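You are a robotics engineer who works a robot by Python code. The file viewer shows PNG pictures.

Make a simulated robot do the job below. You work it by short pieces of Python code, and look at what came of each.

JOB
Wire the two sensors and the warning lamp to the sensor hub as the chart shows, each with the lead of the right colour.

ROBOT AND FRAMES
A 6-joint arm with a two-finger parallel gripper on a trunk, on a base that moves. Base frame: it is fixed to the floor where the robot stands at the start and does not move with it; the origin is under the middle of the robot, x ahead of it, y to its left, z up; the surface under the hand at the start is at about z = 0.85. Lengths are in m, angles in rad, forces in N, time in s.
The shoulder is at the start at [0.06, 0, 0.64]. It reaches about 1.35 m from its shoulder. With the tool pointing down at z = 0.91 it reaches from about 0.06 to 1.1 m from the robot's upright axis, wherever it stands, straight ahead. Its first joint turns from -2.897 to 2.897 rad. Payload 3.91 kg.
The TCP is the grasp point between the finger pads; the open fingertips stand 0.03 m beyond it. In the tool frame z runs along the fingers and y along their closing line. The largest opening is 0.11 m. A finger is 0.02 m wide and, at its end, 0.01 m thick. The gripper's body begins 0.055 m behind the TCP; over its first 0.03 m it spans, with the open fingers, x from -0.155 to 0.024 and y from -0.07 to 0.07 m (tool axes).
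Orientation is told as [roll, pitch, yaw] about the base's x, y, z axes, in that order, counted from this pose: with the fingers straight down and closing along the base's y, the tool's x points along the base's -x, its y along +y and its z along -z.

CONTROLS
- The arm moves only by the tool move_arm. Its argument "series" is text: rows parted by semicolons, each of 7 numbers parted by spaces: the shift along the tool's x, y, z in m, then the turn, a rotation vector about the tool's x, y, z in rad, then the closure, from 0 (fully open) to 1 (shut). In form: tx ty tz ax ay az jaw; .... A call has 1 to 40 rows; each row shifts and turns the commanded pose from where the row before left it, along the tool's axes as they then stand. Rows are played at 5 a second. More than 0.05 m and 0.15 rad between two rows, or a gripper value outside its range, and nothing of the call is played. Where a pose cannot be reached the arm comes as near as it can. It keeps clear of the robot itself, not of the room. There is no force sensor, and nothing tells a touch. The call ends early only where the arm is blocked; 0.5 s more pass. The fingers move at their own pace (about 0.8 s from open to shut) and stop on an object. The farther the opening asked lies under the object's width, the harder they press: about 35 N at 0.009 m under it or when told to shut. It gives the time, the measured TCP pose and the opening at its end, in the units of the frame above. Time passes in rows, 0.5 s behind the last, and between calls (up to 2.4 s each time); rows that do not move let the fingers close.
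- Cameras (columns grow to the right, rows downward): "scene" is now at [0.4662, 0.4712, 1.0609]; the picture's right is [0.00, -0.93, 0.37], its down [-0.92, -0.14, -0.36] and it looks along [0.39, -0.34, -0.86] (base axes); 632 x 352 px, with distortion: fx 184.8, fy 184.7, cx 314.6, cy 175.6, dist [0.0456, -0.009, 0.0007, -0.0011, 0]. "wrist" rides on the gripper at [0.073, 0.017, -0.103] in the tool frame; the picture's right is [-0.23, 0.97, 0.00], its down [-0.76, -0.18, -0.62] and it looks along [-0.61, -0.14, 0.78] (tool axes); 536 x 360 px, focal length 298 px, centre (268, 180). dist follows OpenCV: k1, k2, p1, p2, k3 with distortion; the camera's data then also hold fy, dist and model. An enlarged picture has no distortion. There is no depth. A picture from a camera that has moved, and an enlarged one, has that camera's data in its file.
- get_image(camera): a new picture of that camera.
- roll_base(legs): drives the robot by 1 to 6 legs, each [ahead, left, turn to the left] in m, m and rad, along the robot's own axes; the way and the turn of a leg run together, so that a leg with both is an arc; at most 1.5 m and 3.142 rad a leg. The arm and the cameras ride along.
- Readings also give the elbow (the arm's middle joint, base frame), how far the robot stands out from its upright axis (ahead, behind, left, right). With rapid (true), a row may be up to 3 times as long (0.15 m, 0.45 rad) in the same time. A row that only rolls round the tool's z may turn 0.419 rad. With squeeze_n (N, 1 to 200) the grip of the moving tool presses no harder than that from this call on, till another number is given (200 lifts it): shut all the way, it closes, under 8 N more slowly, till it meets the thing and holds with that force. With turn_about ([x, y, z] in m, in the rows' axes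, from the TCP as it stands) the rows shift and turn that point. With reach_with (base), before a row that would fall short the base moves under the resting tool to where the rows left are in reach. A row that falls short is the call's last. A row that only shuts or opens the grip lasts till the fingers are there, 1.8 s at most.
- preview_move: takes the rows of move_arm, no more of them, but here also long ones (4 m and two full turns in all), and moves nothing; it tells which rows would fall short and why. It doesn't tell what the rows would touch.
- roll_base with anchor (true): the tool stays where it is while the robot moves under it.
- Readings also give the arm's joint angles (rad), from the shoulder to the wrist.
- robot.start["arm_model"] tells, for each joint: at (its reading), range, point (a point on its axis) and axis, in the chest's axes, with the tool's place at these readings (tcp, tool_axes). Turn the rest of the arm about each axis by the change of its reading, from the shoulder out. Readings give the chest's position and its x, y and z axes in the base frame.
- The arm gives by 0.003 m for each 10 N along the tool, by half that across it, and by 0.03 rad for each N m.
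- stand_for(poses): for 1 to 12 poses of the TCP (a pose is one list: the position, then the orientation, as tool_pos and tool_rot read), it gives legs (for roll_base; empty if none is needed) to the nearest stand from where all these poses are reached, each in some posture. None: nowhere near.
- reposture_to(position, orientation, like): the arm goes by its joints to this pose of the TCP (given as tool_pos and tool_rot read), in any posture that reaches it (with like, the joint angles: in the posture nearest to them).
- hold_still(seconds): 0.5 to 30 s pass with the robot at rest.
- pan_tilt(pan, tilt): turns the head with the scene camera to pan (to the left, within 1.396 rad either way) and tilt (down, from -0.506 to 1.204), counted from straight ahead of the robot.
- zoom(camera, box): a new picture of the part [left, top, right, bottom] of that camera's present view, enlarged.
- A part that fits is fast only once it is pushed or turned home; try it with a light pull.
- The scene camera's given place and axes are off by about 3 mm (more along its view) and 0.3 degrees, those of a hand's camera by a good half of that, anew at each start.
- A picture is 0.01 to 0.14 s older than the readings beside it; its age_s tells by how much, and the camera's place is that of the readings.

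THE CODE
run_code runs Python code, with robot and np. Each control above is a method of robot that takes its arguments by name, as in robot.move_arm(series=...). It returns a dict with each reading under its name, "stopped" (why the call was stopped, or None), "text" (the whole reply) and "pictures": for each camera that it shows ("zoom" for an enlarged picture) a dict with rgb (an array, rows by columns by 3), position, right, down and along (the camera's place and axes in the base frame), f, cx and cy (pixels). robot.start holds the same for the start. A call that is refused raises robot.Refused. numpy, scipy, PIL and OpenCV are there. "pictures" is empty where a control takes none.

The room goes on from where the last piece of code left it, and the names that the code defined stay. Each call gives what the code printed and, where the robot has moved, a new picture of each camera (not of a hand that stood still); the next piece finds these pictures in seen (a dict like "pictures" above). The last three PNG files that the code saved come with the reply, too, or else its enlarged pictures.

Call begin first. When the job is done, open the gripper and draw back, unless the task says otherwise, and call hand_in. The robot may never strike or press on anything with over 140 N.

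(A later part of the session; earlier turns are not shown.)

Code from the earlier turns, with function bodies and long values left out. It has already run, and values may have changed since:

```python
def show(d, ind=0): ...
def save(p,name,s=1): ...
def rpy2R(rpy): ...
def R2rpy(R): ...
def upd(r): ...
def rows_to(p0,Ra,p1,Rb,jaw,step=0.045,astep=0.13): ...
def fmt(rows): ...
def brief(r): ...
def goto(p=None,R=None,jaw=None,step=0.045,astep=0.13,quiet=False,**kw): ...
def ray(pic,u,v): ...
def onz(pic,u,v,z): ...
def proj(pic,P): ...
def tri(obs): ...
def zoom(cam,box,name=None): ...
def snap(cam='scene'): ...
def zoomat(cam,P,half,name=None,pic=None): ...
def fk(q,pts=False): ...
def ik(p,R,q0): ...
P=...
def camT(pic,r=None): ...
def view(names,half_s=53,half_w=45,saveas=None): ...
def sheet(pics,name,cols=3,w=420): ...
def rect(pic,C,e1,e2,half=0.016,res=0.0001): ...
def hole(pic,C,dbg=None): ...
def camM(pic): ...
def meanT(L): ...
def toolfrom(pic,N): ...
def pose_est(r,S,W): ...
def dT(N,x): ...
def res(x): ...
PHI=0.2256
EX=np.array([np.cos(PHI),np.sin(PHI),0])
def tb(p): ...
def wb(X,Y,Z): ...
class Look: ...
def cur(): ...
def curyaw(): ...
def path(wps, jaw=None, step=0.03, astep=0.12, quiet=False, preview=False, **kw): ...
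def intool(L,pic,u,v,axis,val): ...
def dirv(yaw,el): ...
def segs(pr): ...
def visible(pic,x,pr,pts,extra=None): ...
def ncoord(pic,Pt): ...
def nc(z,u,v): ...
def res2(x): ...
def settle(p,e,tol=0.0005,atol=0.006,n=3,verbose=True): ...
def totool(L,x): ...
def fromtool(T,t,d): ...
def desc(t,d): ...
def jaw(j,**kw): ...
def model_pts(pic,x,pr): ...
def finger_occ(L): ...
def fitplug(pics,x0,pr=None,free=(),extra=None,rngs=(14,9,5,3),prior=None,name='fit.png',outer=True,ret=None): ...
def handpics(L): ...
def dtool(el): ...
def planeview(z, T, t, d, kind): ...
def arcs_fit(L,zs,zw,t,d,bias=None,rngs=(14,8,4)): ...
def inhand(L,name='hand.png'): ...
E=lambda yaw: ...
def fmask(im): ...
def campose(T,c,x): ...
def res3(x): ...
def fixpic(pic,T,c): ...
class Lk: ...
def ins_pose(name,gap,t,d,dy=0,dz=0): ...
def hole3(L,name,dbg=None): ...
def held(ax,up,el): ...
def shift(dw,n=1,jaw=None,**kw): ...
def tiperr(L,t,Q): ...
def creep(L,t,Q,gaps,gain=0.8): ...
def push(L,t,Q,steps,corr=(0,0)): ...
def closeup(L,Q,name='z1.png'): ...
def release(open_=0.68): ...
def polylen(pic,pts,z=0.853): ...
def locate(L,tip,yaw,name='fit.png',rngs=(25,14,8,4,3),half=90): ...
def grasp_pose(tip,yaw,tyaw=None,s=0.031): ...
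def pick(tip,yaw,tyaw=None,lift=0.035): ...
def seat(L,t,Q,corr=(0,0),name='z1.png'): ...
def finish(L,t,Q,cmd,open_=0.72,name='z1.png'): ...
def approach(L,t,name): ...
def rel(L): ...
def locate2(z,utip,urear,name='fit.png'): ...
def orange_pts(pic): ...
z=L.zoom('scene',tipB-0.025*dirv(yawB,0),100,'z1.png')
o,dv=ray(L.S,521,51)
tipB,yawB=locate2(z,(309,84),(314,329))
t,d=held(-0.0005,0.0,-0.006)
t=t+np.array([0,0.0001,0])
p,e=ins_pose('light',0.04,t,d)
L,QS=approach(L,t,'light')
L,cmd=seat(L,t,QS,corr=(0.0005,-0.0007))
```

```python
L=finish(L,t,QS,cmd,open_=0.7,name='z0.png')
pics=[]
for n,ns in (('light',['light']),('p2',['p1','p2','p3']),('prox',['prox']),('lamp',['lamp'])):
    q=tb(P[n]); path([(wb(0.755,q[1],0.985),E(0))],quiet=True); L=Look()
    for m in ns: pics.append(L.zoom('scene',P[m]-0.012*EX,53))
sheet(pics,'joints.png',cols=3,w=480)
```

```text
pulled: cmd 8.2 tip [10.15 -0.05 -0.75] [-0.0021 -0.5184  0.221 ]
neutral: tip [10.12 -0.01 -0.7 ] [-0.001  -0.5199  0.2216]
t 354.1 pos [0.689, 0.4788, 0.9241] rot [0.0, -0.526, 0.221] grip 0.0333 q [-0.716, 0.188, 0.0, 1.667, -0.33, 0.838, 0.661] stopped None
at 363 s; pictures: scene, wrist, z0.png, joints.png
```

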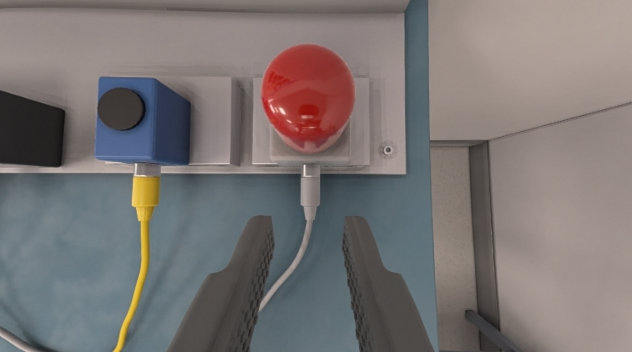

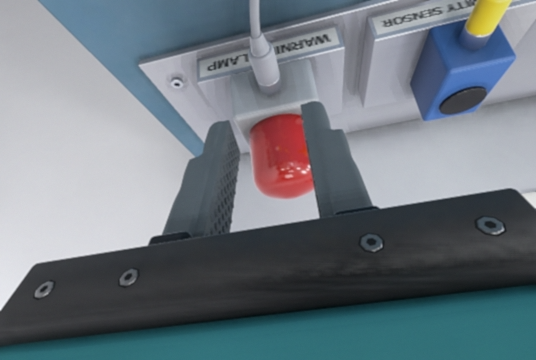

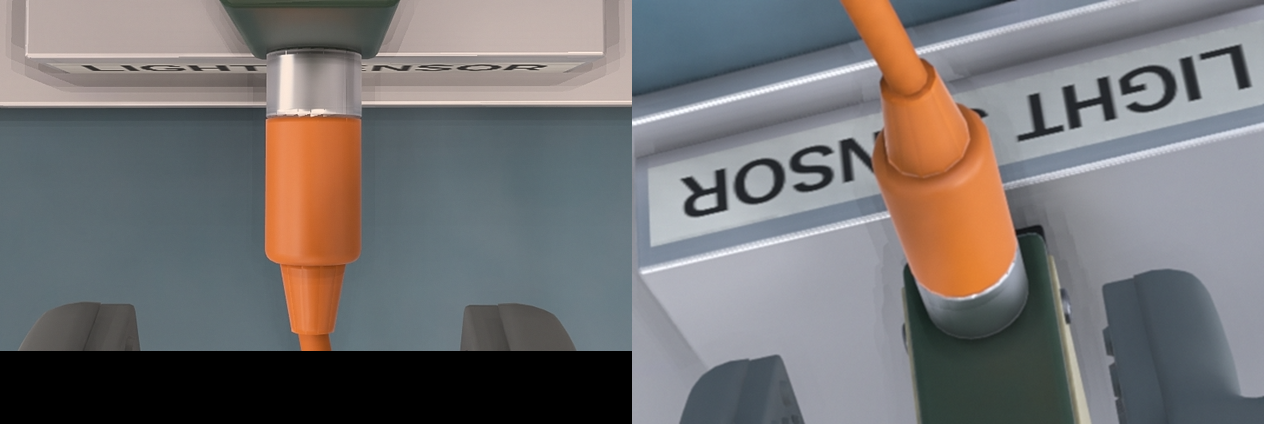

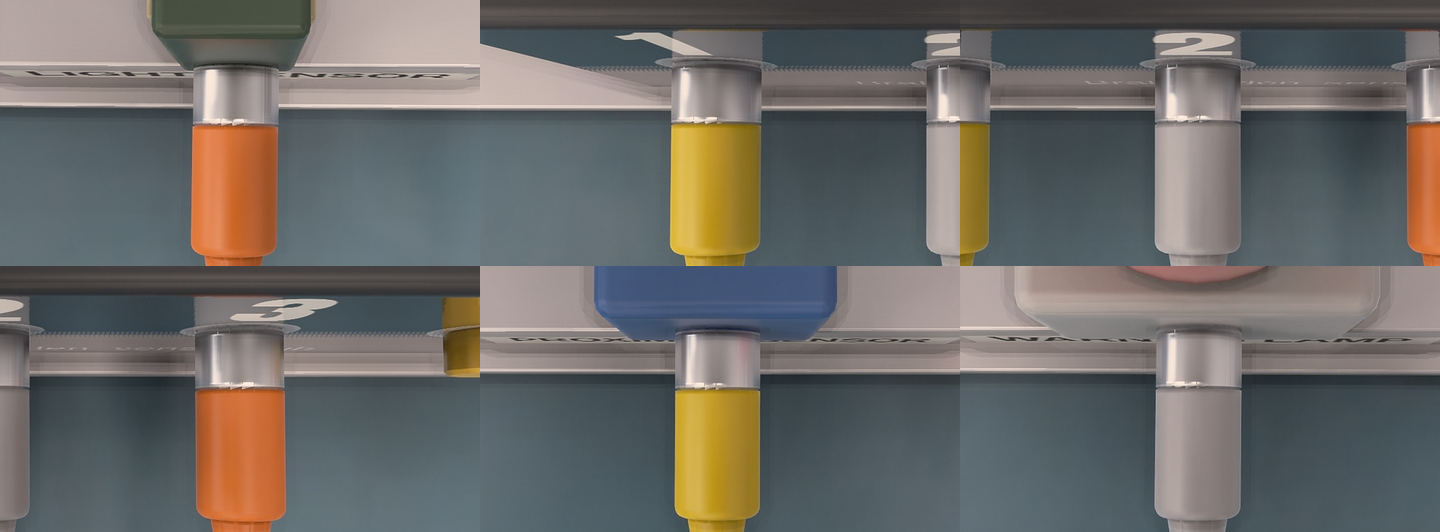

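```python
path([(wb(0.64,-0.22,1.06),E(0)),(wb(0.47,0.03,1.16),[0,-0.6,PHI])],jaw=0.7); jaw(0.0)
r=upd(robot.pan_tilt(pan=0,tilt=-0.2)); upd(robot.hold_still(seconds=3))
S=snap('scene'); save(S,'s.png',2); zf=zoom('scene',[130,110,500,316],'z1.png')
```

```text
t 366.7 pos [0.4498, 0.1355, 1.1603] rot [0.001, -0.601, 0.219] grip 0.0333 q [-0.38, -0.478, 0.0, 1.869, -0.099, 1.159, 0.173] stopped None
t 367.7 pos [0.4511, 0.1357, 1.1615] rot [0.002, -0.597, 0.219] grip 0.1099 q [-0.379, -0.476, 0.0, 1.868, -0.098, 1.161, 0.171] stopped None
at 372 s; pictures: scene, wrist, s.png, z1.png
```

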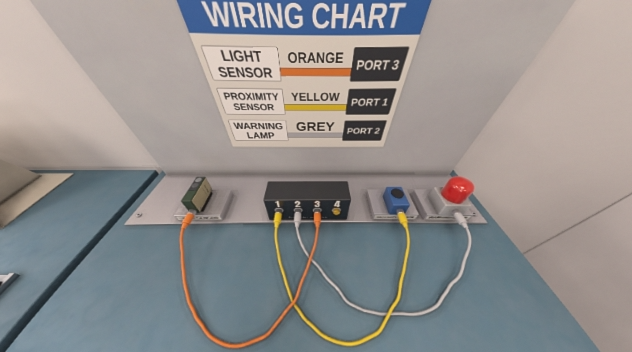

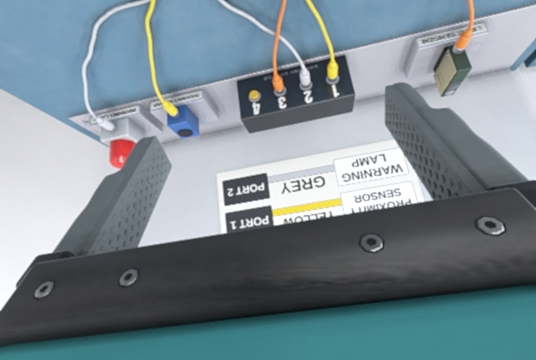

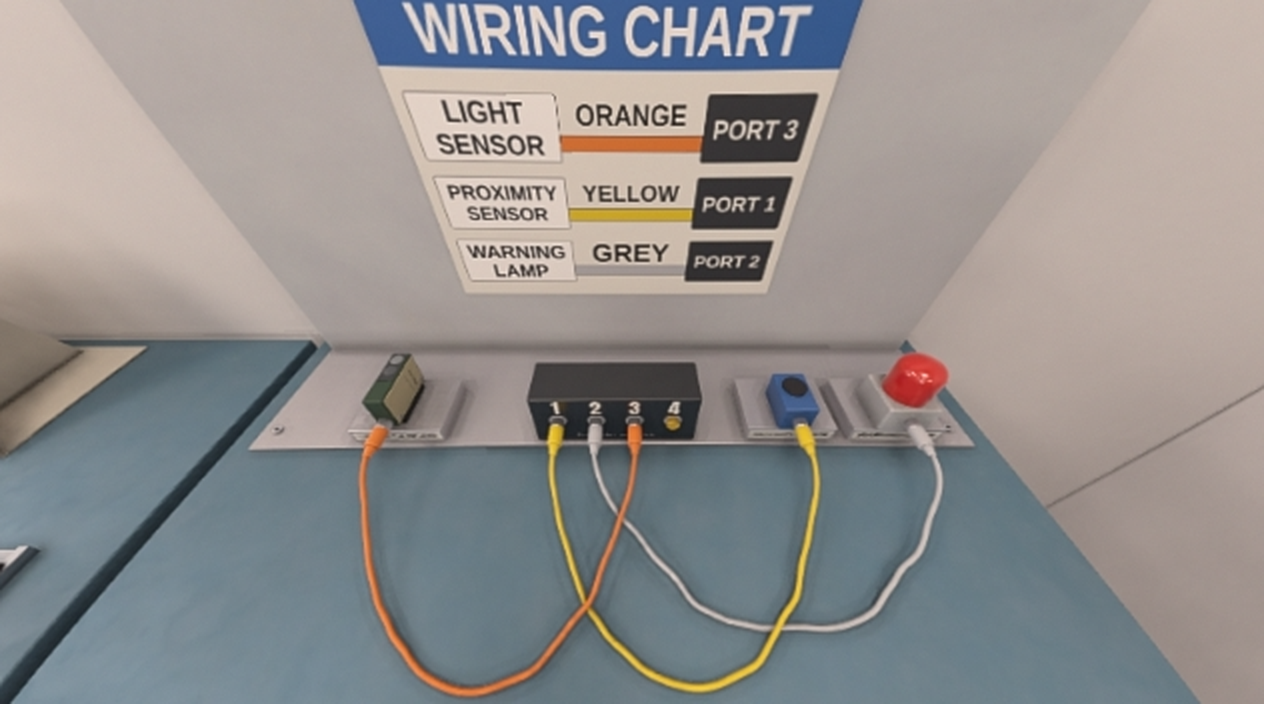

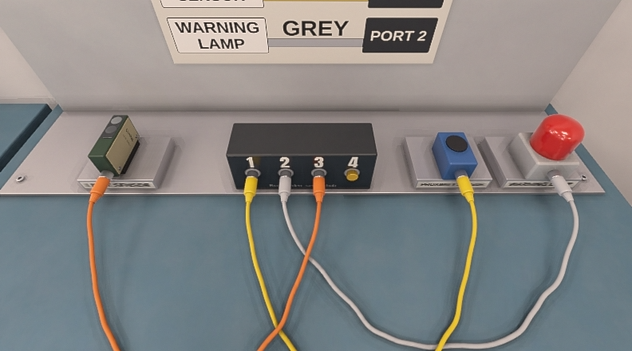

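Request:
hand_in()

```text
Handed in.
```

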